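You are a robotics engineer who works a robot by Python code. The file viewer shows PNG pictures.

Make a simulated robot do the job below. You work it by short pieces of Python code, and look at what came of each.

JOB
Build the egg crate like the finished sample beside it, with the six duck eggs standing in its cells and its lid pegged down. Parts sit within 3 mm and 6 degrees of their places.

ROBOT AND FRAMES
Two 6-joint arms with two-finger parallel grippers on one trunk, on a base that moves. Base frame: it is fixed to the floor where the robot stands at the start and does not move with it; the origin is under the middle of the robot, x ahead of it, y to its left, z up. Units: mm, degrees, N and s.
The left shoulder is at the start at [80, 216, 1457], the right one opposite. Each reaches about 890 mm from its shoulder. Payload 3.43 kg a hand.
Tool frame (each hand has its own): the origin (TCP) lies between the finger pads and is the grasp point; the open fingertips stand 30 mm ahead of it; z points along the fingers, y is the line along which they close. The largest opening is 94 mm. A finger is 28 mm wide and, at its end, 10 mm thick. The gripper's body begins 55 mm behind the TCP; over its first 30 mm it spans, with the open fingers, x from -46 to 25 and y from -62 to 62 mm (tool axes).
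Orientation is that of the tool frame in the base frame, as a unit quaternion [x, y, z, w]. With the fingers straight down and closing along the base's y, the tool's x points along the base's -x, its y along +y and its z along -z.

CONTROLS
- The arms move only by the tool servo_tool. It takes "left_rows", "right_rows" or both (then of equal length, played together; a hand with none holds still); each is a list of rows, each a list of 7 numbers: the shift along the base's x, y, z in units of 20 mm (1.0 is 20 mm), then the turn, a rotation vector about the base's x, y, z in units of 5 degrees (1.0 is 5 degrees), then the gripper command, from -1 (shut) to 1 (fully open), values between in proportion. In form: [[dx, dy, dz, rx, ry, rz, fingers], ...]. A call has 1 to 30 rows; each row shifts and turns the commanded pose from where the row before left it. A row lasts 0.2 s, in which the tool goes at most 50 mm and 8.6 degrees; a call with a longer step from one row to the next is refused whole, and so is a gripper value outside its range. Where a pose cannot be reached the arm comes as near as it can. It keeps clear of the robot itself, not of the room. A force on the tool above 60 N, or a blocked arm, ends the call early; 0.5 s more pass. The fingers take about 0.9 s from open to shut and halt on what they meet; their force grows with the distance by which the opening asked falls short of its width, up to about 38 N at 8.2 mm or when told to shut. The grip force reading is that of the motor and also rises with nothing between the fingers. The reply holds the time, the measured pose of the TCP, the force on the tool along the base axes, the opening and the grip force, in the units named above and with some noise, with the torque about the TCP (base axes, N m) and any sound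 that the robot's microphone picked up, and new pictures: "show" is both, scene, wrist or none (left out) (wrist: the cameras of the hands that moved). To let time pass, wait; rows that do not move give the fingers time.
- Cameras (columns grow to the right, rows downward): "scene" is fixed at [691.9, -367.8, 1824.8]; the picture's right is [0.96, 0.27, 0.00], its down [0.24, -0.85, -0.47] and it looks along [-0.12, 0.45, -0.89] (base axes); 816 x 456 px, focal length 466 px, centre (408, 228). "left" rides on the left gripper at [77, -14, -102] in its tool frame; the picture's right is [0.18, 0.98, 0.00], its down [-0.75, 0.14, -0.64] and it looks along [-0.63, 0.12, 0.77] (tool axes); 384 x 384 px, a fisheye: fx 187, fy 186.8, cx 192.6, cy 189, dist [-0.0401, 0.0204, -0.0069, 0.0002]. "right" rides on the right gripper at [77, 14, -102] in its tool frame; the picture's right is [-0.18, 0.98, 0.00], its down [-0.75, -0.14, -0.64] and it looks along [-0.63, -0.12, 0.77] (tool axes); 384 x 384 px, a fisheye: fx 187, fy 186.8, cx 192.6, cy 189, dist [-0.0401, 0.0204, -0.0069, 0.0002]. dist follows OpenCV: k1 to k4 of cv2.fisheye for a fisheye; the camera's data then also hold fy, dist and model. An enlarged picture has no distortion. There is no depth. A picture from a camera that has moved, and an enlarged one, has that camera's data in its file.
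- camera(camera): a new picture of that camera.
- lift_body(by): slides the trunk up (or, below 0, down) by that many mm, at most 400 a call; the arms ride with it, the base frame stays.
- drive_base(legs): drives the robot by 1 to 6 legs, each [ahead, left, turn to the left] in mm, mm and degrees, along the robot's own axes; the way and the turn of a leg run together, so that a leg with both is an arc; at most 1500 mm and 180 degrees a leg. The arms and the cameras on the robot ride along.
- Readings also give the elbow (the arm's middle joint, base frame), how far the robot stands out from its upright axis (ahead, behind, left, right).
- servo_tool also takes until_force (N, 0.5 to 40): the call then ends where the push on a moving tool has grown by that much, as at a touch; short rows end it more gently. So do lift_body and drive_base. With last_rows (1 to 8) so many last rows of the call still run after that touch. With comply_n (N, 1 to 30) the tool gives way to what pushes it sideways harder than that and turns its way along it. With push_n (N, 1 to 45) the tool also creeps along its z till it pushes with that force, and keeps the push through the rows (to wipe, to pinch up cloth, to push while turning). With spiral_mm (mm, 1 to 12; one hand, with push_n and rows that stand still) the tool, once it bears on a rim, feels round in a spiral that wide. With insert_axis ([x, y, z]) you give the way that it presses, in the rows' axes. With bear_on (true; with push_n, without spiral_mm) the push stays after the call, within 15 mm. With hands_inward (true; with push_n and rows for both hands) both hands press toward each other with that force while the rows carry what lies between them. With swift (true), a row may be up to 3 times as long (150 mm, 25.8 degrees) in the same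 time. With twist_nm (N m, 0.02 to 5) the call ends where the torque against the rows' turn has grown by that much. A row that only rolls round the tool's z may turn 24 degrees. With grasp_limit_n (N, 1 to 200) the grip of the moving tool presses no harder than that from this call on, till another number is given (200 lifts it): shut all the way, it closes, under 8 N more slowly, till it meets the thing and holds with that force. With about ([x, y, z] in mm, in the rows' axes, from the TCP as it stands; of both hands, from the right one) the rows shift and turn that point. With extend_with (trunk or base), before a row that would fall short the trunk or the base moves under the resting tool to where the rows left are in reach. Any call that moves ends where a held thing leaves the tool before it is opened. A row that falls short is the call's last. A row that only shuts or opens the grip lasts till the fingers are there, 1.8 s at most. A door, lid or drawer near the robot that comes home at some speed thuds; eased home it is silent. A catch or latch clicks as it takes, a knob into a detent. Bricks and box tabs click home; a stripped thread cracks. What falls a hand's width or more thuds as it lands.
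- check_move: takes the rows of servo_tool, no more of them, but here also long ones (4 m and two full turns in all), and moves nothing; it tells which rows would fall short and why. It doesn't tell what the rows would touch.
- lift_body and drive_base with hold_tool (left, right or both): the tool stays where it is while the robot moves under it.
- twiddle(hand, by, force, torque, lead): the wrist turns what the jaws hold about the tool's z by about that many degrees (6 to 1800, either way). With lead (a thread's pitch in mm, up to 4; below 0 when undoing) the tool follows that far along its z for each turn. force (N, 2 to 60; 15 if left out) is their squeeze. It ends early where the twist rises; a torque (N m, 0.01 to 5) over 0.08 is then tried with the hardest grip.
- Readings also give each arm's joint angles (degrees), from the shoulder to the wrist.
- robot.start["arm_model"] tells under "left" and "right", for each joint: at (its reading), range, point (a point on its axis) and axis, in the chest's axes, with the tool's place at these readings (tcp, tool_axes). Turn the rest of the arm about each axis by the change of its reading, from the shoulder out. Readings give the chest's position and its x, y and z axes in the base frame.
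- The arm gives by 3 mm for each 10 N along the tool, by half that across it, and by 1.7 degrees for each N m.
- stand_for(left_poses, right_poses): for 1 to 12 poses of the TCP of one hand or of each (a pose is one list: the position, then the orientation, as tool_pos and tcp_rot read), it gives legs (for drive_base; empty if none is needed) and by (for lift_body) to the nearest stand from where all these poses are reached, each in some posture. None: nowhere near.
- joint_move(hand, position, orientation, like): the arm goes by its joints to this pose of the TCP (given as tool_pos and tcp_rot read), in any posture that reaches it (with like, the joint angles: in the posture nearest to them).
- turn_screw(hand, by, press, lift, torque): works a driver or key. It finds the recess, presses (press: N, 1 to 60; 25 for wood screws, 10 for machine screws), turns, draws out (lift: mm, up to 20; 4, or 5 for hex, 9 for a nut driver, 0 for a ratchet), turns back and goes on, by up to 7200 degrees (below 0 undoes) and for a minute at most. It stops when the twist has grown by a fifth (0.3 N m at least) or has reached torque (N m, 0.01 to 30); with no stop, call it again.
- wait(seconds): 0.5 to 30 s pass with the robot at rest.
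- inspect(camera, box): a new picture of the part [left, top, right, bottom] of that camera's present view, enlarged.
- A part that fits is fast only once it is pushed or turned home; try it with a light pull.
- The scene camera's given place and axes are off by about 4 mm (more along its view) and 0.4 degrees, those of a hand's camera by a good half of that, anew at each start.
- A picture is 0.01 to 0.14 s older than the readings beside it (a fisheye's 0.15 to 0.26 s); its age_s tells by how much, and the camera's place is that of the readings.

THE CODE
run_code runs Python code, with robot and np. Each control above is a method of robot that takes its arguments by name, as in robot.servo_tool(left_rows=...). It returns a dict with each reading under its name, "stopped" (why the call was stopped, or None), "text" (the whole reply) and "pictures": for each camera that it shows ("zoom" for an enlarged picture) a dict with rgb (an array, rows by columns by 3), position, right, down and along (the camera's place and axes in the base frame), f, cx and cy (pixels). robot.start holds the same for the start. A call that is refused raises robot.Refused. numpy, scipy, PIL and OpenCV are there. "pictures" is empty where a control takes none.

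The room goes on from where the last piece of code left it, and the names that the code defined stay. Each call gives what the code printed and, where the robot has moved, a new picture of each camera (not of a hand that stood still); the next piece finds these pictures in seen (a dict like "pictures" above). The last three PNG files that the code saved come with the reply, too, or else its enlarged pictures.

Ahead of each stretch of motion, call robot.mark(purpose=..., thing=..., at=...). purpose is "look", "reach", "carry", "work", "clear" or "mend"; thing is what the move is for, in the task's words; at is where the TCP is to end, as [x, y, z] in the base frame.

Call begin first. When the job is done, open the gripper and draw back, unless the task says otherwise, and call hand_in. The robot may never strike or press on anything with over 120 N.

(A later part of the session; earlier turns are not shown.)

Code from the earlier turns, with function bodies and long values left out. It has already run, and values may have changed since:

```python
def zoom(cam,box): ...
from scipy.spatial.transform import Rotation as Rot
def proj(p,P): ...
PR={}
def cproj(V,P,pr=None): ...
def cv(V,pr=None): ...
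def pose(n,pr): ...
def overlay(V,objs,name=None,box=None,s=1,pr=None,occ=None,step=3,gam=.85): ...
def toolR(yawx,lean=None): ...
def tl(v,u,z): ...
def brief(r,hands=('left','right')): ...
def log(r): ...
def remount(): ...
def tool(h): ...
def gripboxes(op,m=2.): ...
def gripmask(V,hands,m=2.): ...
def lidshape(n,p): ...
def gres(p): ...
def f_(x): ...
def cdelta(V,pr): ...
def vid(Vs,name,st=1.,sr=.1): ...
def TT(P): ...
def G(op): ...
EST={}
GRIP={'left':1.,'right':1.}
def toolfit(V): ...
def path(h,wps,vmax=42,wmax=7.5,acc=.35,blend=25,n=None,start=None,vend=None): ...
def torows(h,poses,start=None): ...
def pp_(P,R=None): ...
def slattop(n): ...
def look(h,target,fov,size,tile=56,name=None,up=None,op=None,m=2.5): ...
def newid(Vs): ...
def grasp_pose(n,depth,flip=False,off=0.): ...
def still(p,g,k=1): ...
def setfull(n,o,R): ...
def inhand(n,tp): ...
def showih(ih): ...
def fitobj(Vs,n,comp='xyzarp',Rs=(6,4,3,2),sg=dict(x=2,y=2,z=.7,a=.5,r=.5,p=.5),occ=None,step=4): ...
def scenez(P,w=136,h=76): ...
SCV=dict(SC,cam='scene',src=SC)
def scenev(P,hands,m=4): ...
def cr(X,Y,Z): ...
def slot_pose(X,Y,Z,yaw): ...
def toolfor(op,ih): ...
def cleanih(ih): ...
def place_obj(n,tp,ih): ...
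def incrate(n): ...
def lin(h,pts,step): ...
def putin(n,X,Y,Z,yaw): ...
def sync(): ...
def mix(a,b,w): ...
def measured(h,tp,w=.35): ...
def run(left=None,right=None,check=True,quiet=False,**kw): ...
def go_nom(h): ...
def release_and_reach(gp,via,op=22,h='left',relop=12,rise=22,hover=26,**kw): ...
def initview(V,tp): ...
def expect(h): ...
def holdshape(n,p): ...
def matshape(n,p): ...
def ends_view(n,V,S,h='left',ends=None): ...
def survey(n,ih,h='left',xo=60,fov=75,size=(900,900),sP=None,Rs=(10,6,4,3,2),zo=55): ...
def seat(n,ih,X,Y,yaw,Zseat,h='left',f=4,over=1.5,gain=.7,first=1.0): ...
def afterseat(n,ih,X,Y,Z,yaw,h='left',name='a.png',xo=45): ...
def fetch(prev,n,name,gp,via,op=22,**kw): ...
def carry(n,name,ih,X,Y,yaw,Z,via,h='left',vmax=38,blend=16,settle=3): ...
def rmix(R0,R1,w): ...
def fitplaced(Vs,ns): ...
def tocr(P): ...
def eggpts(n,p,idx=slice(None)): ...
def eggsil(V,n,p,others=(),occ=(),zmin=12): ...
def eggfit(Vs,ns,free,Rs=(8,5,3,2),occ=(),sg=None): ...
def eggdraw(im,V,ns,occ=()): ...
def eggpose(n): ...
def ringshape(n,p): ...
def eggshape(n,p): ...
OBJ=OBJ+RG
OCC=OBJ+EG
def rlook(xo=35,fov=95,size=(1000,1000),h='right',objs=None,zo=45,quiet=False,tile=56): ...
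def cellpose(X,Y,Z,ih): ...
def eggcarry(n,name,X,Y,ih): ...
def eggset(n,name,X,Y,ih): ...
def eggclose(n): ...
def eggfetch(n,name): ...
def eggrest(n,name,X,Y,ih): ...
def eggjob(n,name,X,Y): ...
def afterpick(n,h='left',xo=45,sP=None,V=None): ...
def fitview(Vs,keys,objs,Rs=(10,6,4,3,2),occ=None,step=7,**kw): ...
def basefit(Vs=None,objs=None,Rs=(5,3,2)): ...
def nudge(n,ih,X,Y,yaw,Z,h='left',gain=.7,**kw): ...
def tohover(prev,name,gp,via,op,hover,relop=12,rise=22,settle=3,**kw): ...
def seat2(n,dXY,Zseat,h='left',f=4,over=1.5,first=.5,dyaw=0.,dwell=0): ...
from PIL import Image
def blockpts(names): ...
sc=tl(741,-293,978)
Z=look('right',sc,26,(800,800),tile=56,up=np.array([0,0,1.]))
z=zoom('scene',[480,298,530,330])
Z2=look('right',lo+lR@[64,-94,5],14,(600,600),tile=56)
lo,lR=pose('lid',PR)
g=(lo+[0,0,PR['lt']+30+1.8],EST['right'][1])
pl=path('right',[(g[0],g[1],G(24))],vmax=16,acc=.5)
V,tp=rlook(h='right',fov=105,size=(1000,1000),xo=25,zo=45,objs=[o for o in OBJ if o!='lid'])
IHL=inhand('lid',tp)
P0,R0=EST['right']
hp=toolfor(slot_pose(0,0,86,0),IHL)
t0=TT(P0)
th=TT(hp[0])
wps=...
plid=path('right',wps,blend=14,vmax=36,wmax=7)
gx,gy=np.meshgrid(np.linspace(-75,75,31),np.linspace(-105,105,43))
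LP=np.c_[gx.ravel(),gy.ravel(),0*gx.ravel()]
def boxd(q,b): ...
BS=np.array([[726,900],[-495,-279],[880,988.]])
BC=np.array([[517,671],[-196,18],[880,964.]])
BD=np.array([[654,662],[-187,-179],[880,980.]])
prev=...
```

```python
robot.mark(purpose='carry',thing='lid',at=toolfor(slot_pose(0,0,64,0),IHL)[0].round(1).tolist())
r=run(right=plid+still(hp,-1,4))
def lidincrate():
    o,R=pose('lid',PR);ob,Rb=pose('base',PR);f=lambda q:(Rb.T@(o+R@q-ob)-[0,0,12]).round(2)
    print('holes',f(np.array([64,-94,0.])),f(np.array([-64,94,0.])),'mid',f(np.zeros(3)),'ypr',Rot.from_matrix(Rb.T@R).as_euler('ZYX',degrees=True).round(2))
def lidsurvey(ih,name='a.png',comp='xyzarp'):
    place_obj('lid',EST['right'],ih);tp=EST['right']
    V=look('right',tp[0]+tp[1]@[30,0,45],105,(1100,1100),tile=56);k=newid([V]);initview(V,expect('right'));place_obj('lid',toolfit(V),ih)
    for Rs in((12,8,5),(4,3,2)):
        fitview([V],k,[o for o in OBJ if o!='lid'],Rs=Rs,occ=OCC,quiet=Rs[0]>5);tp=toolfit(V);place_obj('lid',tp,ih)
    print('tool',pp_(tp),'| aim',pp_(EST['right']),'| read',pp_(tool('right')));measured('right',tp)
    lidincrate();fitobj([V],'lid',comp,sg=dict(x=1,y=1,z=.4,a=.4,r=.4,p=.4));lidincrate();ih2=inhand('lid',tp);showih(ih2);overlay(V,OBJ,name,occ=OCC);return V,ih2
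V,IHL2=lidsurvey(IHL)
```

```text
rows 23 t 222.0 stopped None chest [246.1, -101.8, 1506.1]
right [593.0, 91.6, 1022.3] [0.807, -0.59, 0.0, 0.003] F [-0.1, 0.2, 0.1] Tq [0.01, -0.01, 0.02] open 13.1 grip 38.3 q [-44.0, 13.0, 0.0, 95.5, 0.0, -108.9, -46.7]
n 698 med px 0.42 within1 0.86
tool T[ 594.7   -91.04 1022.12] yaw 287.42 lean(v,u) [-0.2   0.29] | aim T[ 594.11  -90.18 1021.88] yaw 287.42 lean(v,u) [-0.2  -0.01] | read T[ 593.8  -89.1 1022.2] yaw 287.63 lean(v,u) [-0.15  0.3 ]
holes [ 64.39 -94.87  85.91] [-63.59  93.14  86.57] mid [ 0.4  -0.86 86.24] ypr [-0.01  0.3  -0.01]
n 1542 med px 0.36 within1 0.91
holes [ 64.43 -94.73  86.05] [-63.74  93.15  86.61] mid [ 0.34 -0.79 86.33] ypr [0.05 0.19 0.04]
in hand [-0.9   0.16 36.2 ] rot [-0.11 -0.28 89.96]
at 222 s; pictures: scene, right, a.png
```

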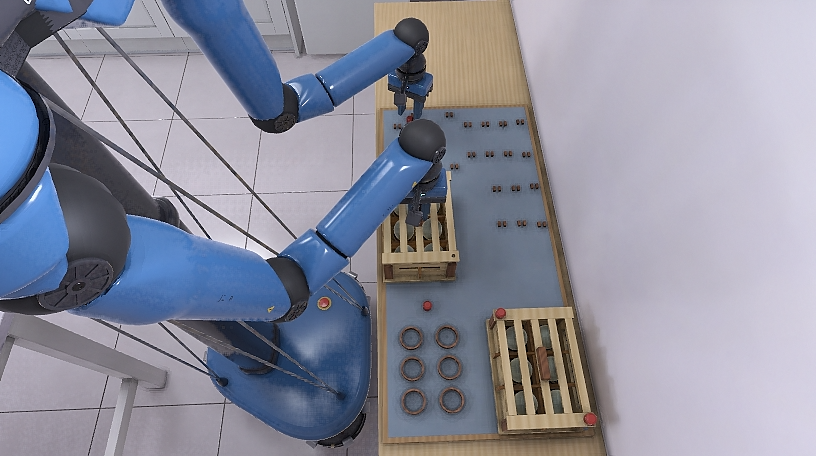

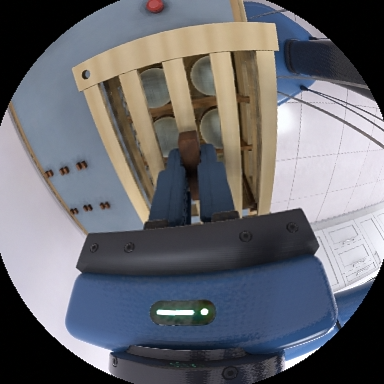

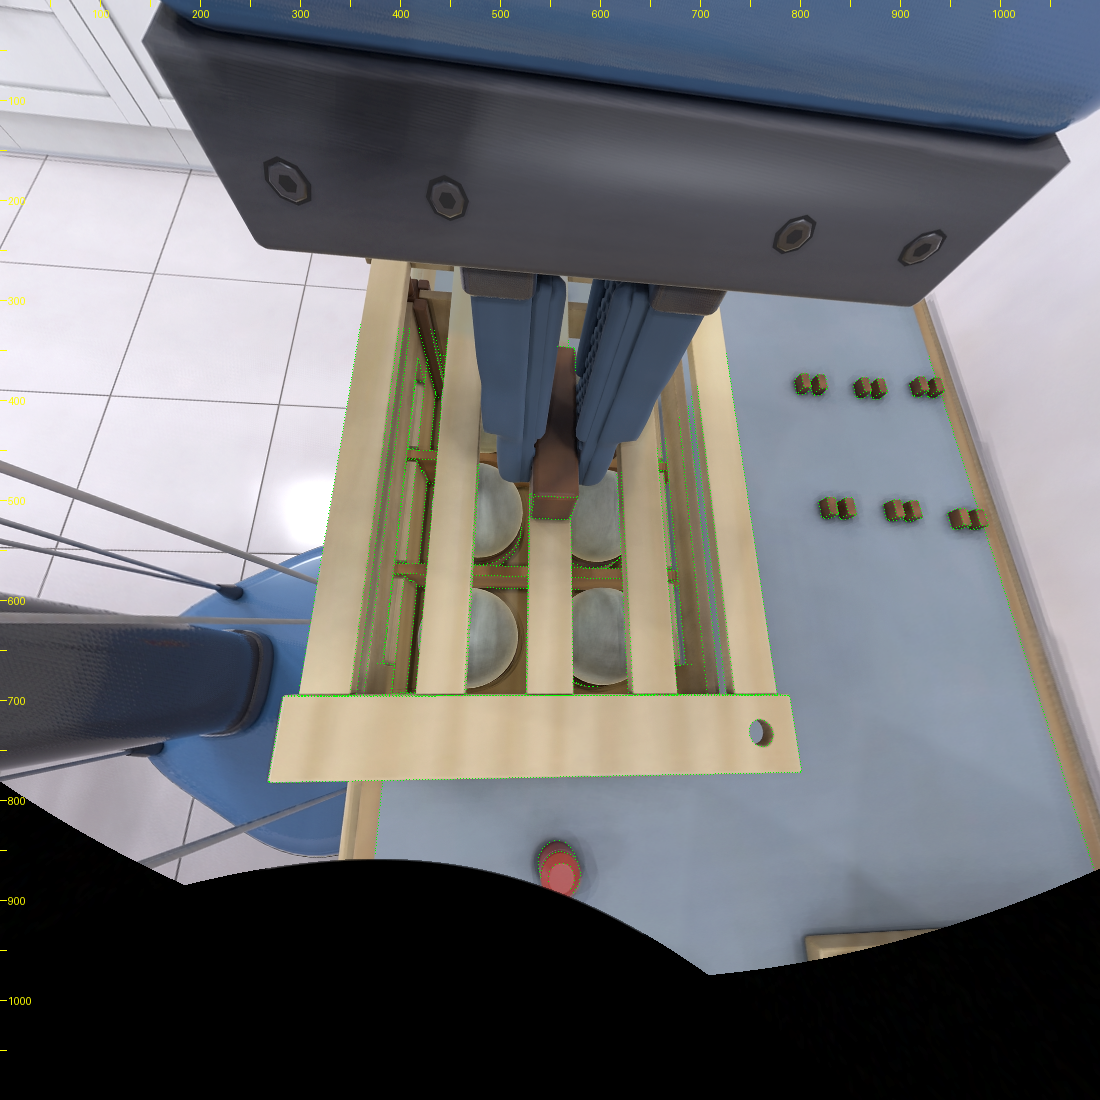

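```python
tp=EST['right'];S=scenez(cr(0,-60,60),w=136,h=76);gripmask(S,[(*tp,13.)],4)
keep={k:PR[k] for k in PR if k.startswith('lid.')}
fitobj([S],'lid','xya',sg=dict(x=1,y=1,a=.4),Rs=(5,4,3,2));lidincrate();overlay(S,OBJ,'a.png',occ=OCC)
PR.update(keep)
uv=cproj(S,cr(64,-94,80)[None])[0];print(uv)
u,v=proj(cv(SCV),cr(64,-94,80))[0];z=zoom('scene',[u-20,v-11,u+20,v+11]);Image.fromarray(z['rgb']).save('b.png')
```

```text
n 1349 med px 0.29 within1 0.91
holes [ 64.37 -94.12  86.05] [-64.67  93.16  86.61] mid [-0.15 -0.48 86.33] ypr [0.32 0.19 0.04]
[610.73 295.68]
at 222 s; pictures: a.png, b.png
```

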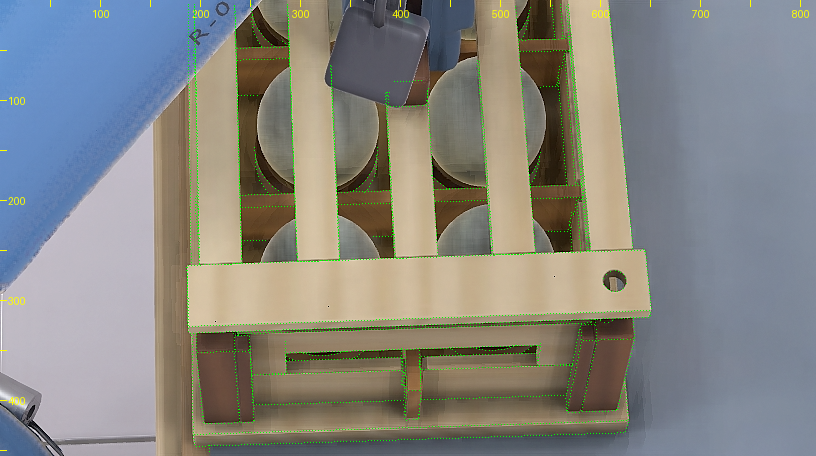

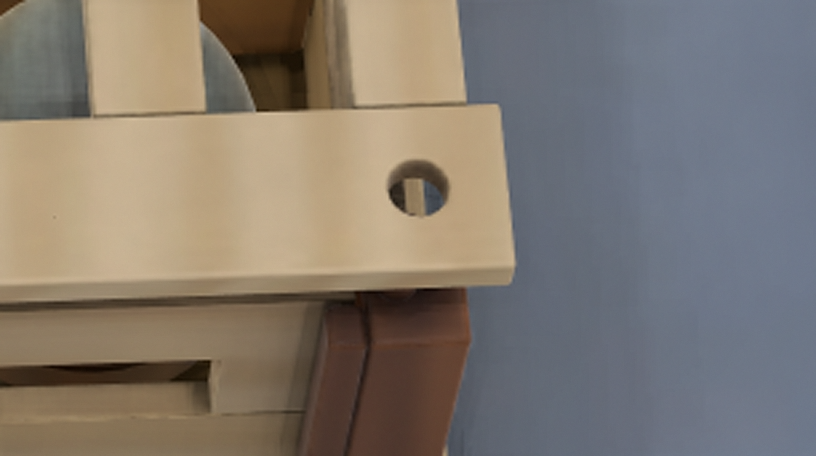

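```python
robot.mark(purpose='carry',thing='lid',at=toolfor(slot_pose(0,0,64,0),IHL2)[0].round(1).tolist())
got=seat2('lid',(-.15,.55),64.2,h='right',f=4,over=1.5,first=1.5,dwell=1)
V,IHL3=lidsurvey(IHL2)
```

```text
rows 7 t 224.2 stopped stopped in row 7 (right hand): the force on the tool changed by as much as was asked; the commanded pose now lies on the row's line, as far along as the tool got chest [246.1, -101.7, 1506.0]
right [595.4, 91.8, 1000.2] [0.807, -0.59, 0.0, 0.002] F [0.2, -0.7, -0.9] Tq [-0.05, -0.07, -0.02] open 13.1 grip 38.2 q [-44.0, 12.6, 0.0, 92.2, 0.0, -105.1, -46.5]
bottom now at 65.2 wanted 64.2
n 661 med px 0.42 within1 0.83
tool T[ 594.24  -90.32 1000.51] yaw 287.68 lean(v,u) [-0.24  0.24] | aim T[ 594.55  -90.49 1000.95] yaw 287.42 lean(v,u) [-0.2   0.29] | read T[ 595.15  -88.73 1001.03] yaw 287.63 lean(v,u) [-0.14  0.25]
holes [ 64.43 -93.75  64.56] [-64.6   93.55  64.88] mid [-0.09 -0.1  64.72] ypr [0.31 0.13 0.01]
n 1508 med px 0.33 within1 0.92
holes [ 64.44 -93.79  64.56] [-64.52  93.55  64.84] mid [-0.04 -0.12 64.7 ] ypr [ 0.29  0.13 -0.  ]
in hand [-0.87  0.12 36.22] rot [-0.1  -0.28 89.98]
at 224 s; pictures: scene, right, a.png
```

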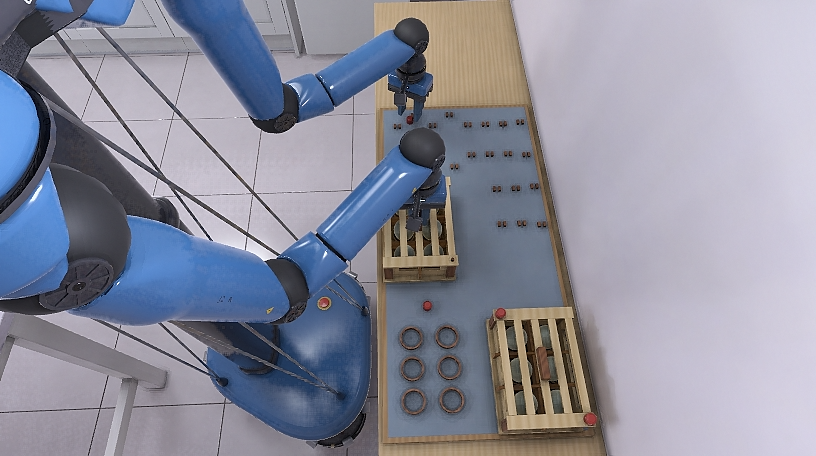

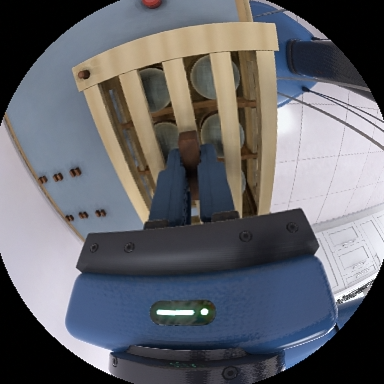

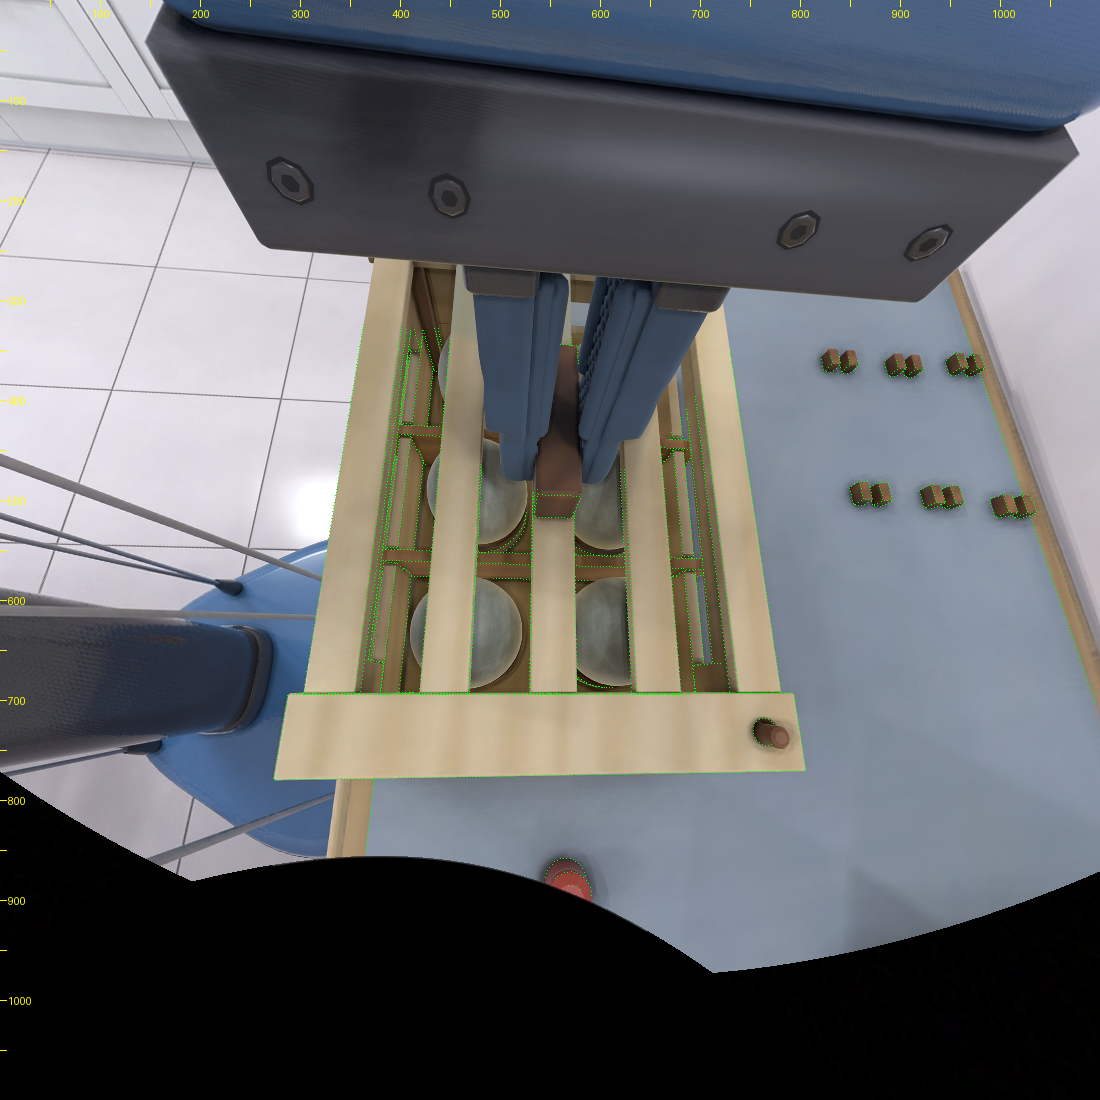

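```python
setfull('lid',*slot_pose(0,0,64,.2));PR['lt']=5.8
go_nom('right');P,R=EST['right'];c2=pose('cap2',PR)[0];gpc2=(c2+[0,0,34],toolR(287.5));hv=(gpc2[0]+[0,0,24],gpc2[1]);t0=TT(P)
GRIP['right']=G(24)
pl=path('right',[(tl(t0[0],t0[1]-2,t0[2]+22),R,G(26)),(tl(606,-244,1018),gpc2[1],G(34)),(hv[0]+[0,0,30],hv[1],G(34)),(hv[0],hv[1],G(34))],blend=14,vmax=38);GRIP['right']=-1
print([np.round(TT(p[0])).astype(int).tolist() for p in pl])
c=robot.check_move(right_rows=torows('right',pl+[(gpc2[0],gpc2[1],G(34))]))['text'];print(c[:200]);assert 'every row is in reach' in c
robot.mark(purpose='clear',thing='lid',at=(P+[0,0,22]).round(1).tolist())
run(right=[(P,R,G(24))],quiet=True)
robot.mark(purpose='reach',thing='second peg cap',at=gpc2[0].round(1).tolist())
r=run(right=pl+still(hv,G(34),3))
V,tp=rlook(h='right',fov=95,size=(1000,1000),xo=25,zo=55);measured('right',tp)
fitobj([V],'cap2','xy');print(TT(pose('cap2',PR)[0]));overlay(V,OBJ,'a.png',occ=OCC)
```

```text
[[594, -91, 1010], [595, -100, 1022], [597, -133, 1021], [600, -167, 1020], [603, -201, 1019], [605, -234, 1018], [607, -248, 995], [608, -252, 969], [608, -252, 953], [608, -252, 946]]
every row is in reach
rows 13 t 227.6 stopped None chest [246.1, -101.8, 1506.1]
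right [653.7, -59.6, 945.7] [0.808, -0.589, -0.002, 0.0] F [-0.4, 0.0, 0.8] Tq [0.0, 0.01, 0.0] open 33.6 grip 0.1 q [-22.9, -0.9, 0.0, 98.9, 0.3, -98.0, -67.8]
n 467 med px 0.2 within1 0.89
tool T[ 607.15 -251.43  945.04] yaw 287.83 lean(v,u) [0.11 0.07] | aim T[ 607.54 -251.77  945.59] yaw 287.50 lean(v,u) [0. 0.] | read T[ 606.61 -251.56  945.24] yaw 287.73 lean(v,u) [0.21 0.09]
n 53 med px 0.55 within1 0.74
[ 607.43 -251.78  887.59]
at 228 s; pictures: scene, right, a.png
```

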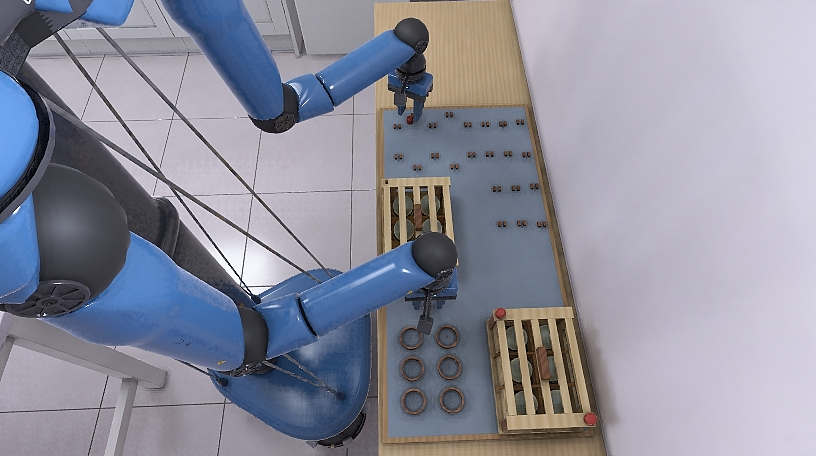

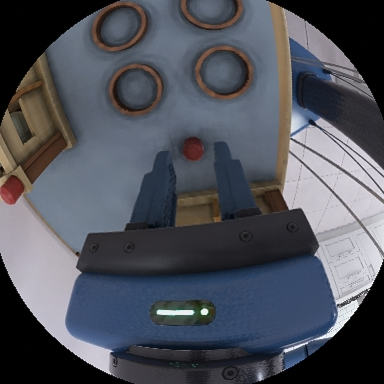

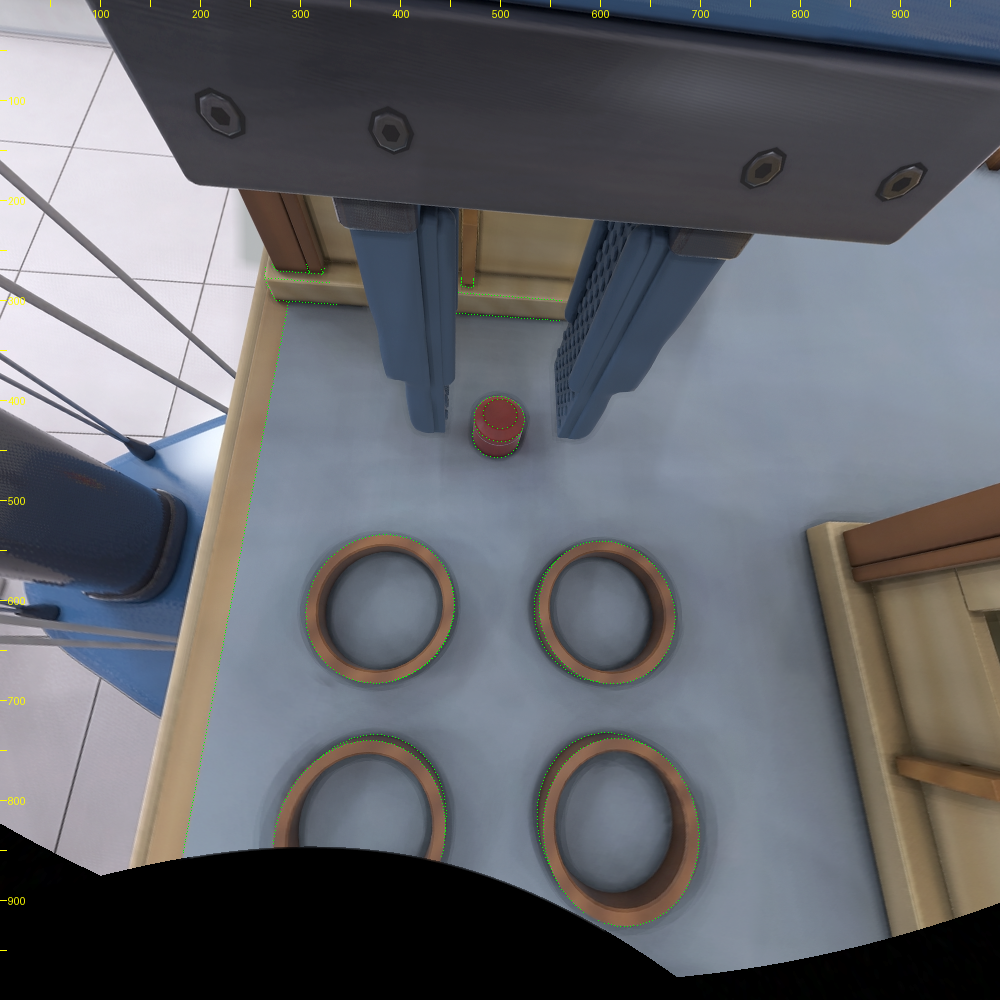

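```python
c2=pose('cap2',PR)[0];g=(c2+[0,0,33.5],EST['right'][1])
pl=path('right',[(g[0],g[1],G(28))],vmax=16,acc=.5)
robot.mark(purpose='reach',thing='second peg cap',at=g[0].round(1).tolist())
r=run(right=pl+still(g,-1,2))
V,tp=rlook(h='right',fov=95,size=(1000,1000),xo=35,zo=45,objs=[o for o in OBJ if o!='cap2']);measured('right',tp)
def capview(h,n,V,name='b.png',comp='xyz',fov=22,sg=dict(x=1,y=1,z=.5,r=1,p=1),m=.5):
    o,R=pose(n,PR);Z=look(h,o+[0,0,6],fov,(700,700),tile=56,m=m);Z['id']=V['id']
    if comp: fitobj([Z],n,comp,sg=sg,Rs=(14,9,6,4),occ=OCC,step=5)
    if name: overlay(Z,OBJ,name,occ=OCC,step=6,gam=.7)
    return Z
Z=capview('right','cap2',V,comp='xy');print(TT(pose('cap2',PR)[0]));IC2=inhand('cap2',tp);showih(IC2)
```

```text
rows 6 t 229.9 stopped None chest [246.1, -101.8, 1506.1]
right [655.4, -58.3, 922.1] [0.808, -0.589, -0.003, 0.001] F [-0.2, 0.2, -0.4] Tq [0.02, 0.0, 0.02] open 17.1 grip 37.8 q [-22.9, -0.7, 0.0, 94.4, 0.2, -93.8, -67.8]
n 387 med px 0.16 within1 0.93
tool T[ 607.81 -251.15  921.34] yaw 287.82 lean(v,u) [0.06 0.2 ] | aim T[ 607.43 -251.78  921.09] yaw 287.83 lean(v,u) [0.11 0.07] | read T[ 607.84 -250.34  920.47] yaw 287.76 lean(v,u) [0.02 0.17]
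n 143 med px 1.27 within1 0.48
[ 607.72 -251.45  887.59]
in hand [ 0.34 -0.02 33.75] rot [  0.14   0.18 -72.18]
at 230 s; pictures: scene, right, b.png
```

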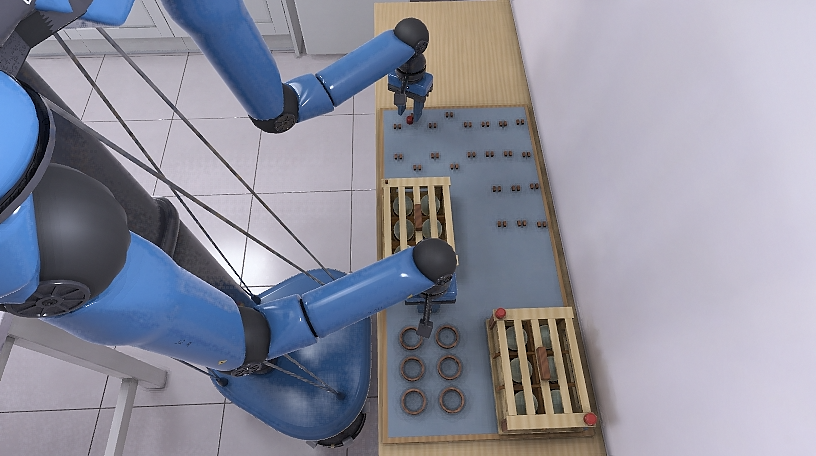

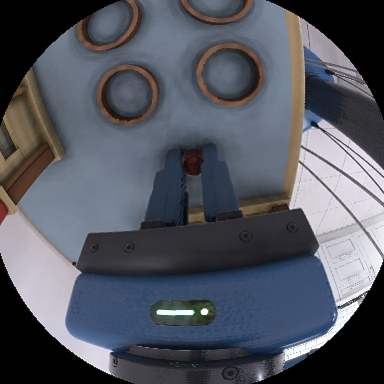

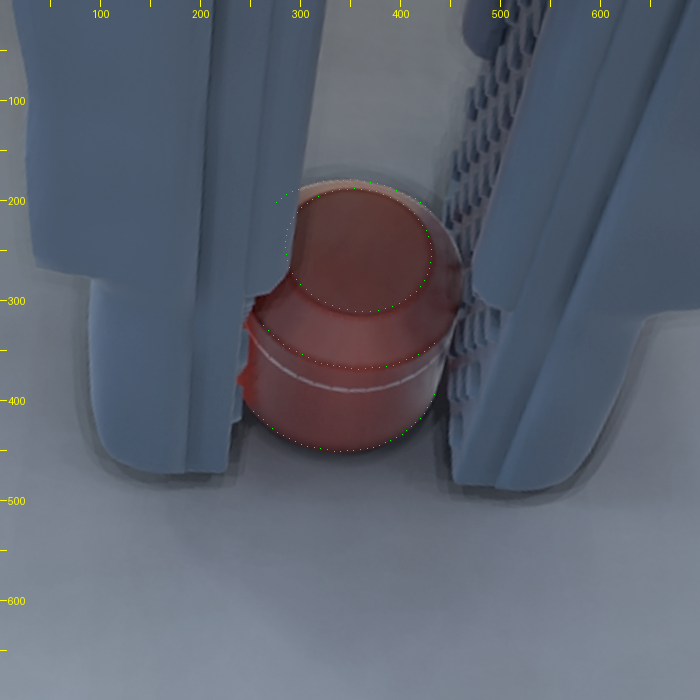

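```python
def capcarry(h,n,name,ih,X,Y,via,Zh=85):
    go_nom(h);P0,R0=EST[h]
    Rc=R0@ih[1];Rl=Rot.from_euler('z',Rot.from_matrix(Rc).as_euler('ZYX',degrees=True)[0],degrees=True).as_matrix()
    hp=toolfor((cr(X,Y,Zh),Rl),ih)
    pl=path(h,via(TT(P0),TT(hp[0]),R0,hp[1])+[(hp[0]+[0,0,7],hp[1],-1),(hp[0],hp[1],-1)],blend=14,vmax=38)
    print([np.round(TT(p[0])).astype(int).tolist() for p in pl])
    robot.mark(purpose='carry',thing=name,at=(hp[0]-[0,0,Zh-70]).round(1).tolist())
    return run(**{h:pl+still(hp,-1,4)})
def capsurvey(h,n,ih,comp='xy'):
    tp=EST[h];place_obj(n,tp,ih)
    V=look(h,tp[0]+tp[1]@[25,0,45],105,(1100,1100),tile=56);k=newid([V]);initview(V,expect(h))
    for Rs in((12,8,5),(4,3,2)):
        place_obj(n,toolfit(V),ih);fitview([V],k,[o for o in OBJ if o!=n],Rs=Rs,occ=OCC,quiet=Rs[0]>5)
    tp=toolfit(V);place_obj(n,tp,ih);print('tool',pp_(tp),'| aim',pp_(EST[h]),'| read',pp_(tool(h)));measured(h,tp)
    print('pred cap',tocr(pose(n,PR)[0]).round(2));Z=capview(h,n,V,comp=comp,fov=26);print('seen cap',tocr(pose(n,PR)[0]).round(2))
    ih2=inhand(n,tp);showih(ih2);overlay(V,OBJ,'a.png',occ=OCC);return V,Z,ih2
r=capcarry('right','cap2','second peg cap',IC2,64,-94,lambda a,b,R0,R1:[(tl(a[0],a[1],a[2]+25),R0,-1),(tl(a[0]+14,a[1]+10,1016),R1,-1),(tl(b[0]-8,b[1]-12,1030),R1,-1)])
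V,Z,IC2b=capsurvey('right','cap2',IC2)
```

```text
[[608, -252, 931], [609, -251, 951], [615, -247, 982], [622, -241, 1013], [637, -216, 1024], [650, -196, 1029], [657, -185, 1024], [658, -183, 1018]]
rows 12 t 232.4 stopped None chest [246.1, -101.9, 1506.1]
right [683.2, 22.6, 1017.5] [0.808, -0.589, -0.003, 0.001] F [0.3, 0.2, 0.2] Tq [-0.03, 0.03, 0.0] open 17.1 grip 37.7 q [-28.8, 12.4, 0.0, 95.6, 0.3, -108.1, -61.9]
n 1000 med px 0.36 within1 0.9
tool T[ 658.34 -183.25 1017.34] yaw 287.83 lean(v,u) [0.27 0.17] | aim T[ 658.1  -183.19 1018.34] yaw 287.69 lean(v,u) [0.06 0.2 ] | read T[ 659.53 -182.42 1017.71] yaw 287.79 lean(v,u) [0.22 0.27]
pred cap [[ 64.29 -93.87  84.  ]]
n 137 med px 0.63 within1 0.61
seen cap [[ 64.2  -93.99  84.  ]]
in hand [ 0.45  0.08 33.75] rot [  0.14   0.18 -72.18]
at 232 s; pictures: scene, right, b.png, a.png
```

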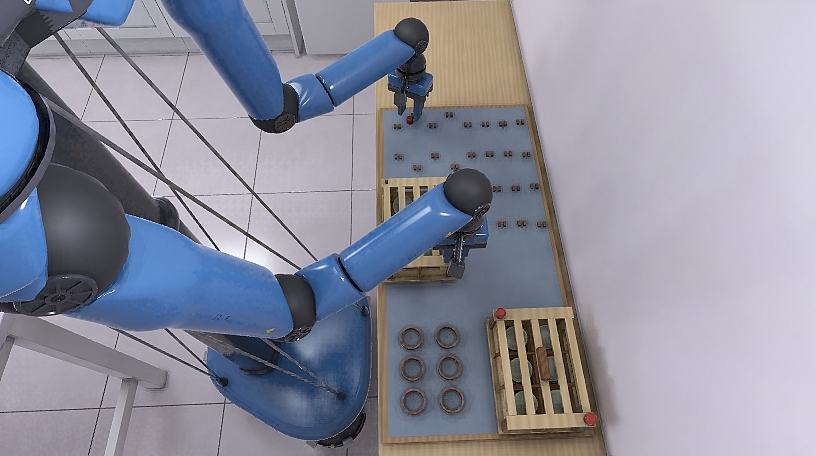

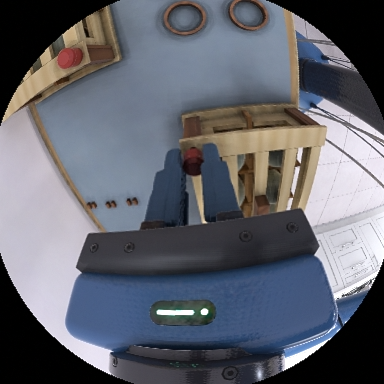

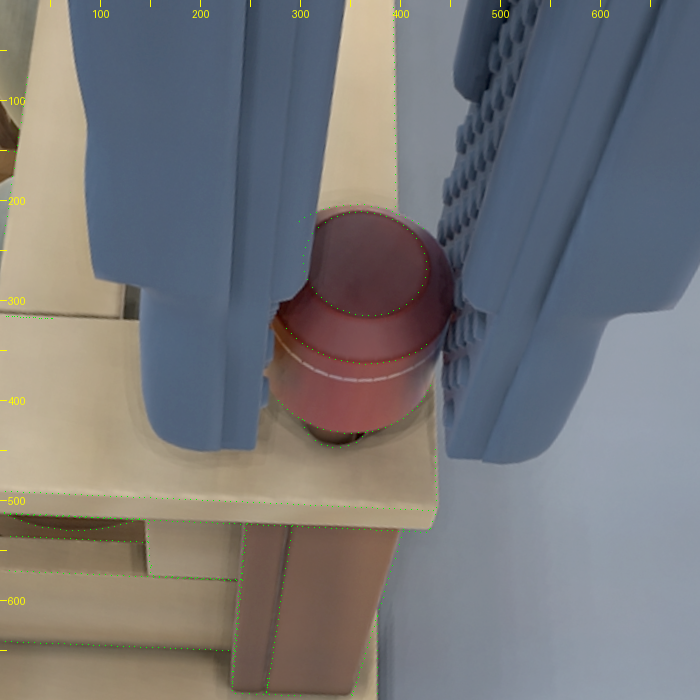

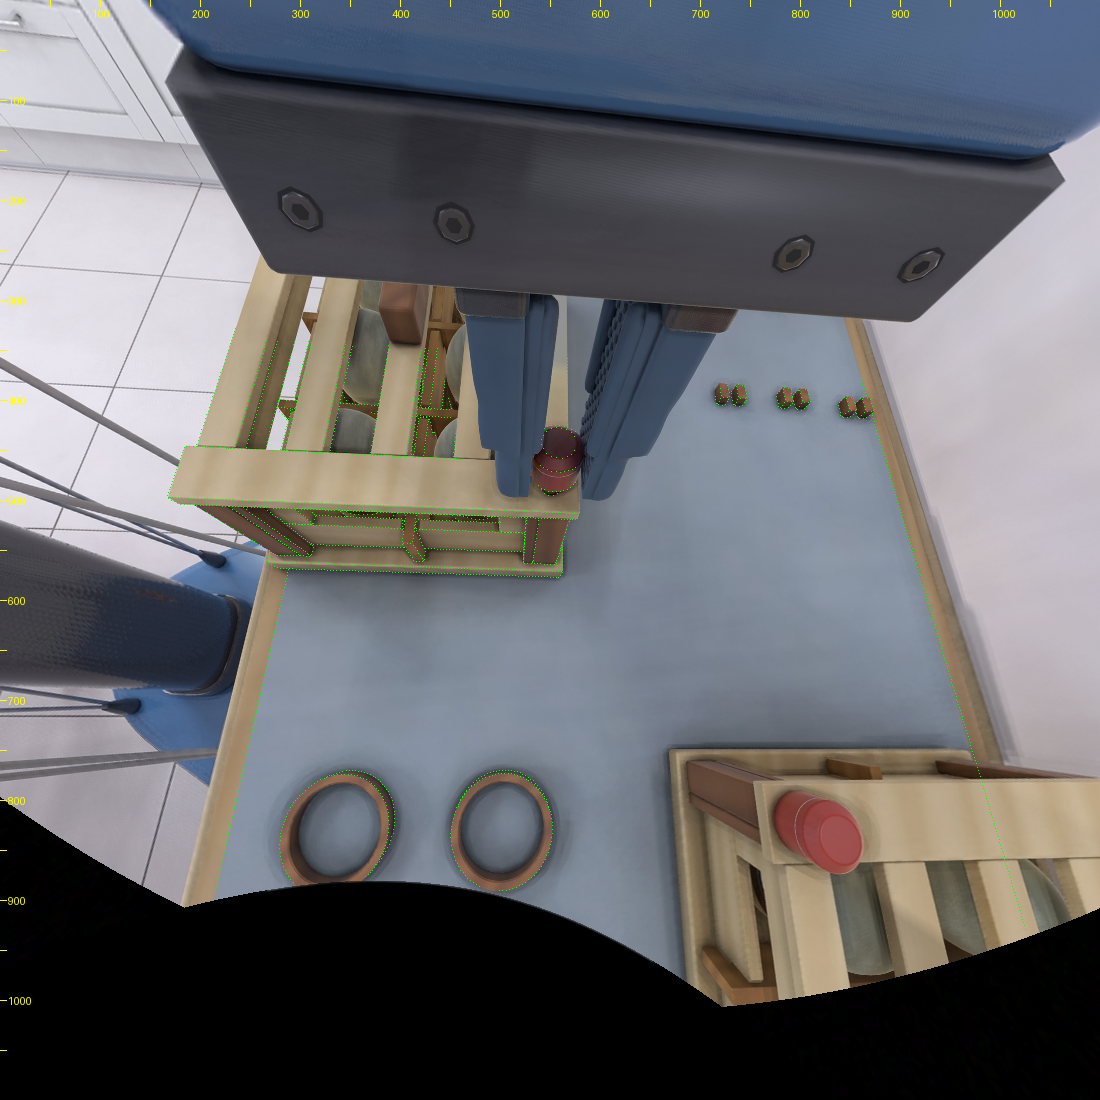

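```python
def cappress(h,n,ih,dXY,name,f=18,over=7):
    P,R=EST[h];Z0=tocr(pose(n,PR)[0])[0][2];Pa=P+pose('base',PR)[1]@[dXY[0],dXY[1],0];before=tool(h)[0]
    pts=lin(h,[(Pa-[0,0,2],R,-1),(Pa-[0,0,Z0-75],R,-1)],3)
    k=int(np.ceil((5+over)/1.5));pts+=[(Pa-[0,0,Z0-75+(5+over)*i/k],R,-1) for i in range(1,k+1)]
    robot.mark(purpose='work',thing=name,at=(Pa-[0,0,Z0-70]).round(1).tolist())
    r=run(**{h:pts},until_force=f);print(r['text'][:200]);print([l for l in r['text'].split('\n') if 'sound' in l.lower() or 'click' in l.lower()])
    print('bottom by reading',round(Z0+(tool(h)[0]-before)[2],1));return r
r=cappress('right','cap2',IC2b,(-.15,0),'second peg cap')
V,Z,IC2c=capsurvey('right','cap2',IC2b,comp='xyz')
print(r['text'])
```

```text
rows 12 t 235.0 stopped None chest [244.0, -102.8, 1505.8]
right [683.0, 22.0, 1004.0] [0.808, -0.589, -0.002, 0.0] F [-0.6, -2.1, 14.9] Tq [-0.06, 0.04, -0.02] open 17.1 grip 37.6 q [-28.8, 12.1, 0.0, 93.3, 0.2, -105.4, -61.9]
t: 235.0
left_tool_pos: [489.6, 407.1, 946.1]
left_tcp_rot: [-0.637, 0.771, 0.0, 0.0]
left_contact_force: [1.0, 0.4, 0.0]
left_ft_torque: [0.0, 0.0, 0.02]
left_opening: 33.5
left_grip_force: 0.0
left_
[]
bottom by reading 69.3
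n 834 med px 0.55 within1 0.8
tool T[ 658.09 -182.5  1002.18] yaw 287.91 lean(v,u) [-0.02  0.32] | aim T[ 658.19 -183.25  996.34] yaw 287.83 lean(v,u) [0.27 0.17] | read T[ 658.76 -182.34 1003.  ] yaw 287.71 lean(v,u) [0.18 0.08]
pred cap [[ 63.86 -93.4   68.84]]
n 105 med px 1.03 within1 0.46
seen cap [[ 63.93 -93.71  69.37]]
in hand [ 0.75  0.01 33.22] rot [  0.14   0.18 -72.18]
t: 235.0
left_tool_pos: [489.6, 407.1, 946.1]
left_tcp_rot: [-0.637, 0.771, 0.0, 0.0]
left_contact_force: [1.0, 0.4, 0.0]
left_ft_torque: [0.0, 0.0, 0.02]
left_opening: 33.5
left_grip_force: 0.0
left_joint angles: [33.4, 1.1, 0.0, 96.6, 0.0, -97.8, 28.6]
left_elbow: [288.3, 161.9, 1143.7]
right_tool_pos: [683.0, 22.0, 1004.0]
right_tcp_rot: [0.808, -0.589, -0.002, 0.0]
right_contact_force: [-0.6, -2.1, 14.9]
right_ft_torque: [-0.06, 0.04, -0.02]
right_opening: 17.1
right_grip_force: 37.6
right_joint angles: [-28.8, 12.1, 0.0, 93.3, 0.2, -105.4, -61.9]
right_elbow: [463.0, -206.7, 1158.6]
right joints allow a turn about the tool's z of: [230.0, -110.0]
trunk travel left (down, up): [-838.0, 2.0]
robot x, y, heading: [248.5, -103.1, 16.8]
stands out: [506.0, 356.0, 468.0, 375.0]
chest position: [244.0, -102.8, 1505.8]
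chest axes: [[0.9562, 0.2926, 0.0013], [-0.2926, 0.9562, 0.0002], [-0.0011, -0.0006, 1.0]]
heard: snap
at 235 s; pictures: scene, right, b.png, a.png
```

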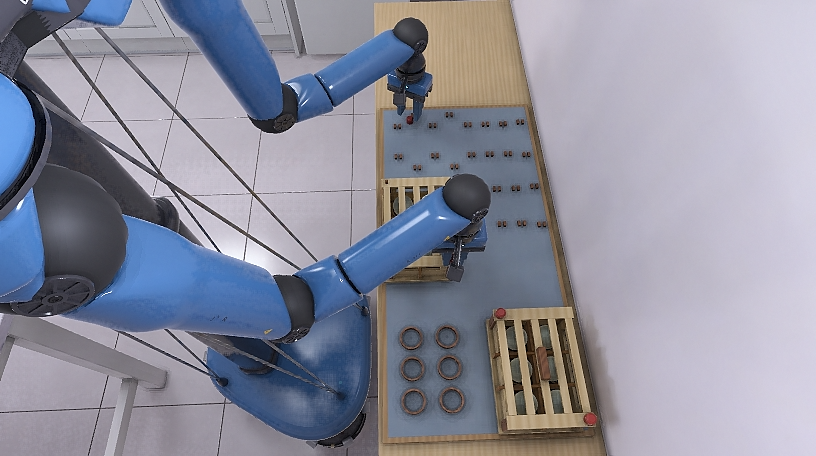

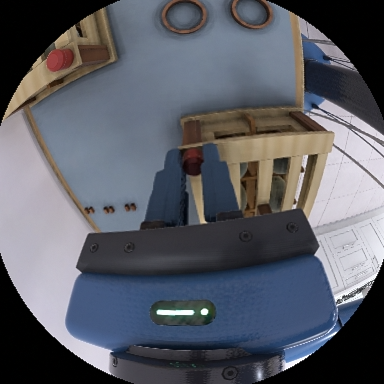

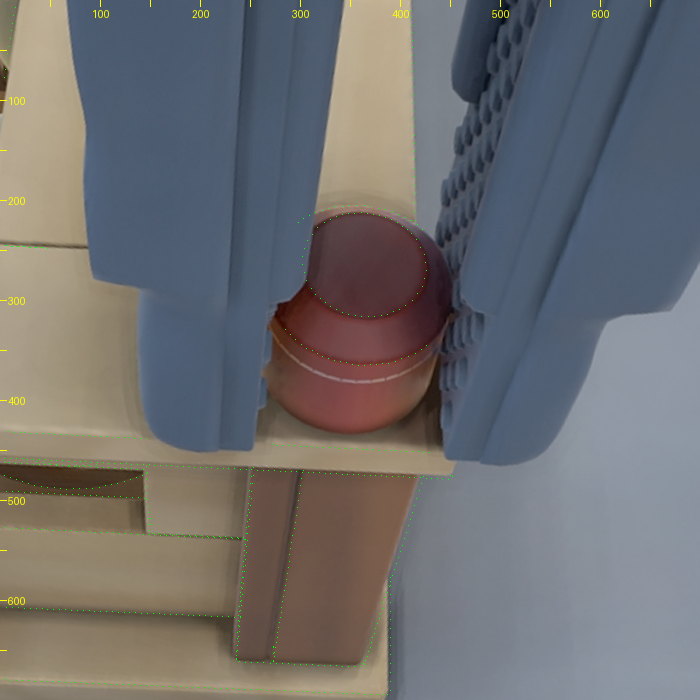

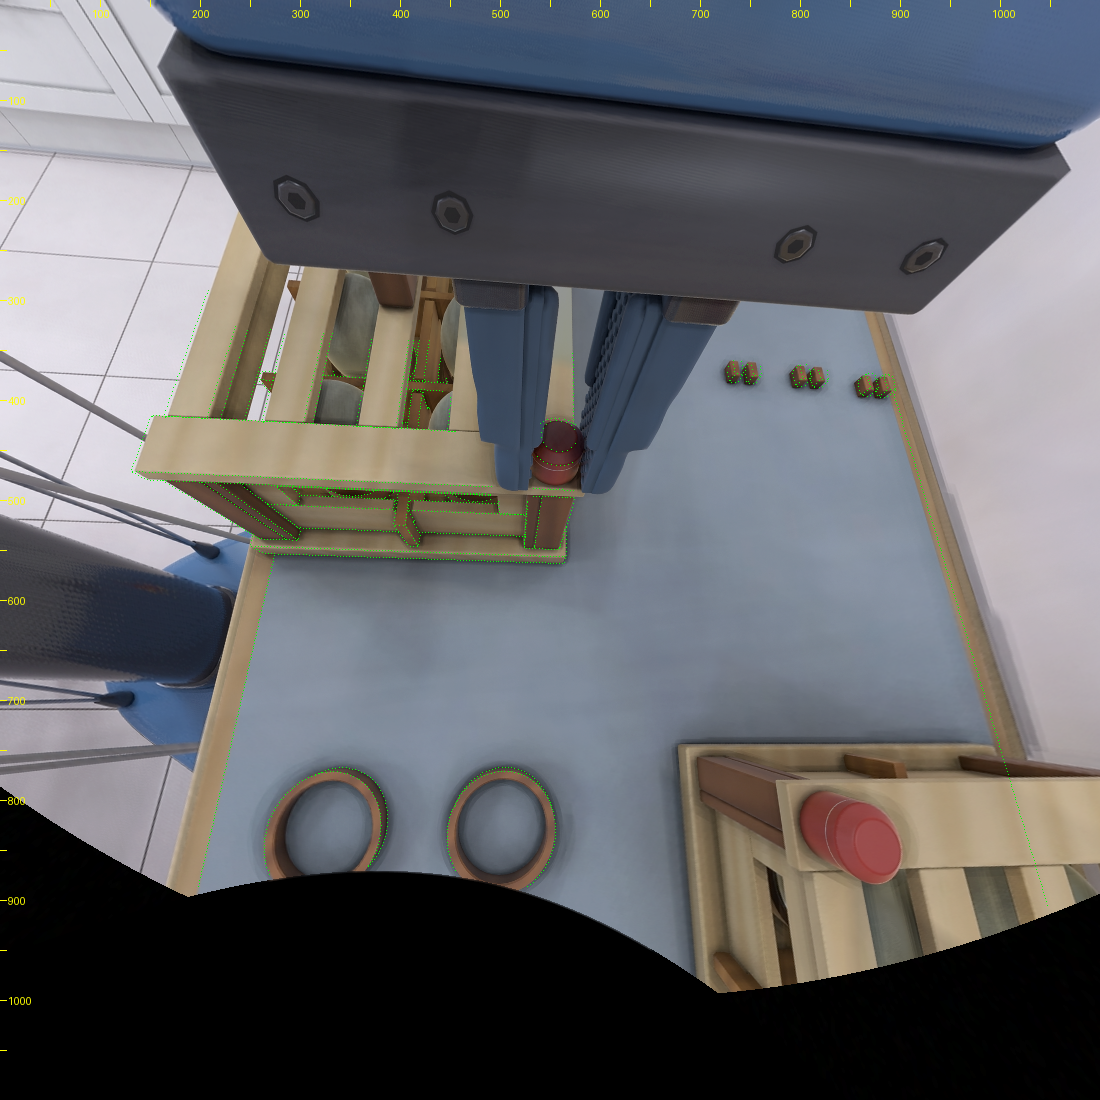

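```python
def zrows(h,dzs,g=-1,**kw):
    r=robot.servo_tool(**{h+'_rows':[[0,0,d/20,0,0,0,g] for d in dzs]},**kw);log(r);brief(r,[h]);print([l for l in r['text'].split('\n') if 'heard' in l or 'mean' in l]);return r
robot.mark(purpose='work',thing='second peg cap',at=(EST['right'][0]+[0,0,2]).round(1).tolist())
r=zrows('right',[2,2]);F=r['right_contact_force'][2]
d=float(np.clip((F+3.2)/2.4,1.2,4.6));print('further',d)
r=zrows('right',[d/2,d/2,0,0]);print(pp_(tool('right')))
ESTsave=EST['right'];EST['right']=(EST['right'][0]+[0,0,1.2],EST['right'][1]);V,Z,IC2d=capsurvey('right','cap2',IC2b,comp='xyz')
```

```text
t 235.6 stopped None chest [245.3, -102.4, 1506.5]
right [683.0, 22.0, 1004.0] [0.808, -0.589, -0.002, 0.0] F [-0.6, -1.3, 4.7] Tq [-0.04, -0.02, 0.0] open 17.1 grip 38.1 q [-28.8, 12.0, 0.0, 93.6, 0.2, -105.6, -61.9]
[]
further 3.291666666666667
t 236.5 stopped None chest [246.0, -101.7, 1505.2]
right [683.1, 22.1, 1004.0] [0.808, -0.589, -0.003, 0.001] F [-0.1, 0.1, -1.9] Tq [0.01, -0.04, -0.03] open 17.1 grip 37.9 q [-28.8, 11.9, 0.0, 93.7, 0.3, -105.7, -61.9]
['left_mean force: [-0.23, 0.04, 0.08]', 'right_mean force: [-0.59, -0.02, -1.43]']
T[ 657.87 -182.26 1003.27] yaw 287.79 lean(v,u) [0.1  0.15]
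n 990 med px 0.4 within1 0.86
tool T[ 657.92 -183.32 1003.58] yaw 287.83 lean(v,u) [0.25 0.14] | aim T[ 658.09 -182.5  1003.38] yaw 287.91 lean(v,u) [-0.02  0.32] | read T[ 657.87 -182.26 1003.27] yaw 287.79 lean(v,u) [0.1  0.15]
pred cap [[ 63.79 -94.07  70.24]]
n 130 med px 0.48 within1 0.66
seen cap [[ 63.67 -94.3   70.72]]
in hand [ 0.67  0.2  33.27] rot [  0.14   0.18 -72.18]
at 237 s; pictures: scene, b.png, a.png
```

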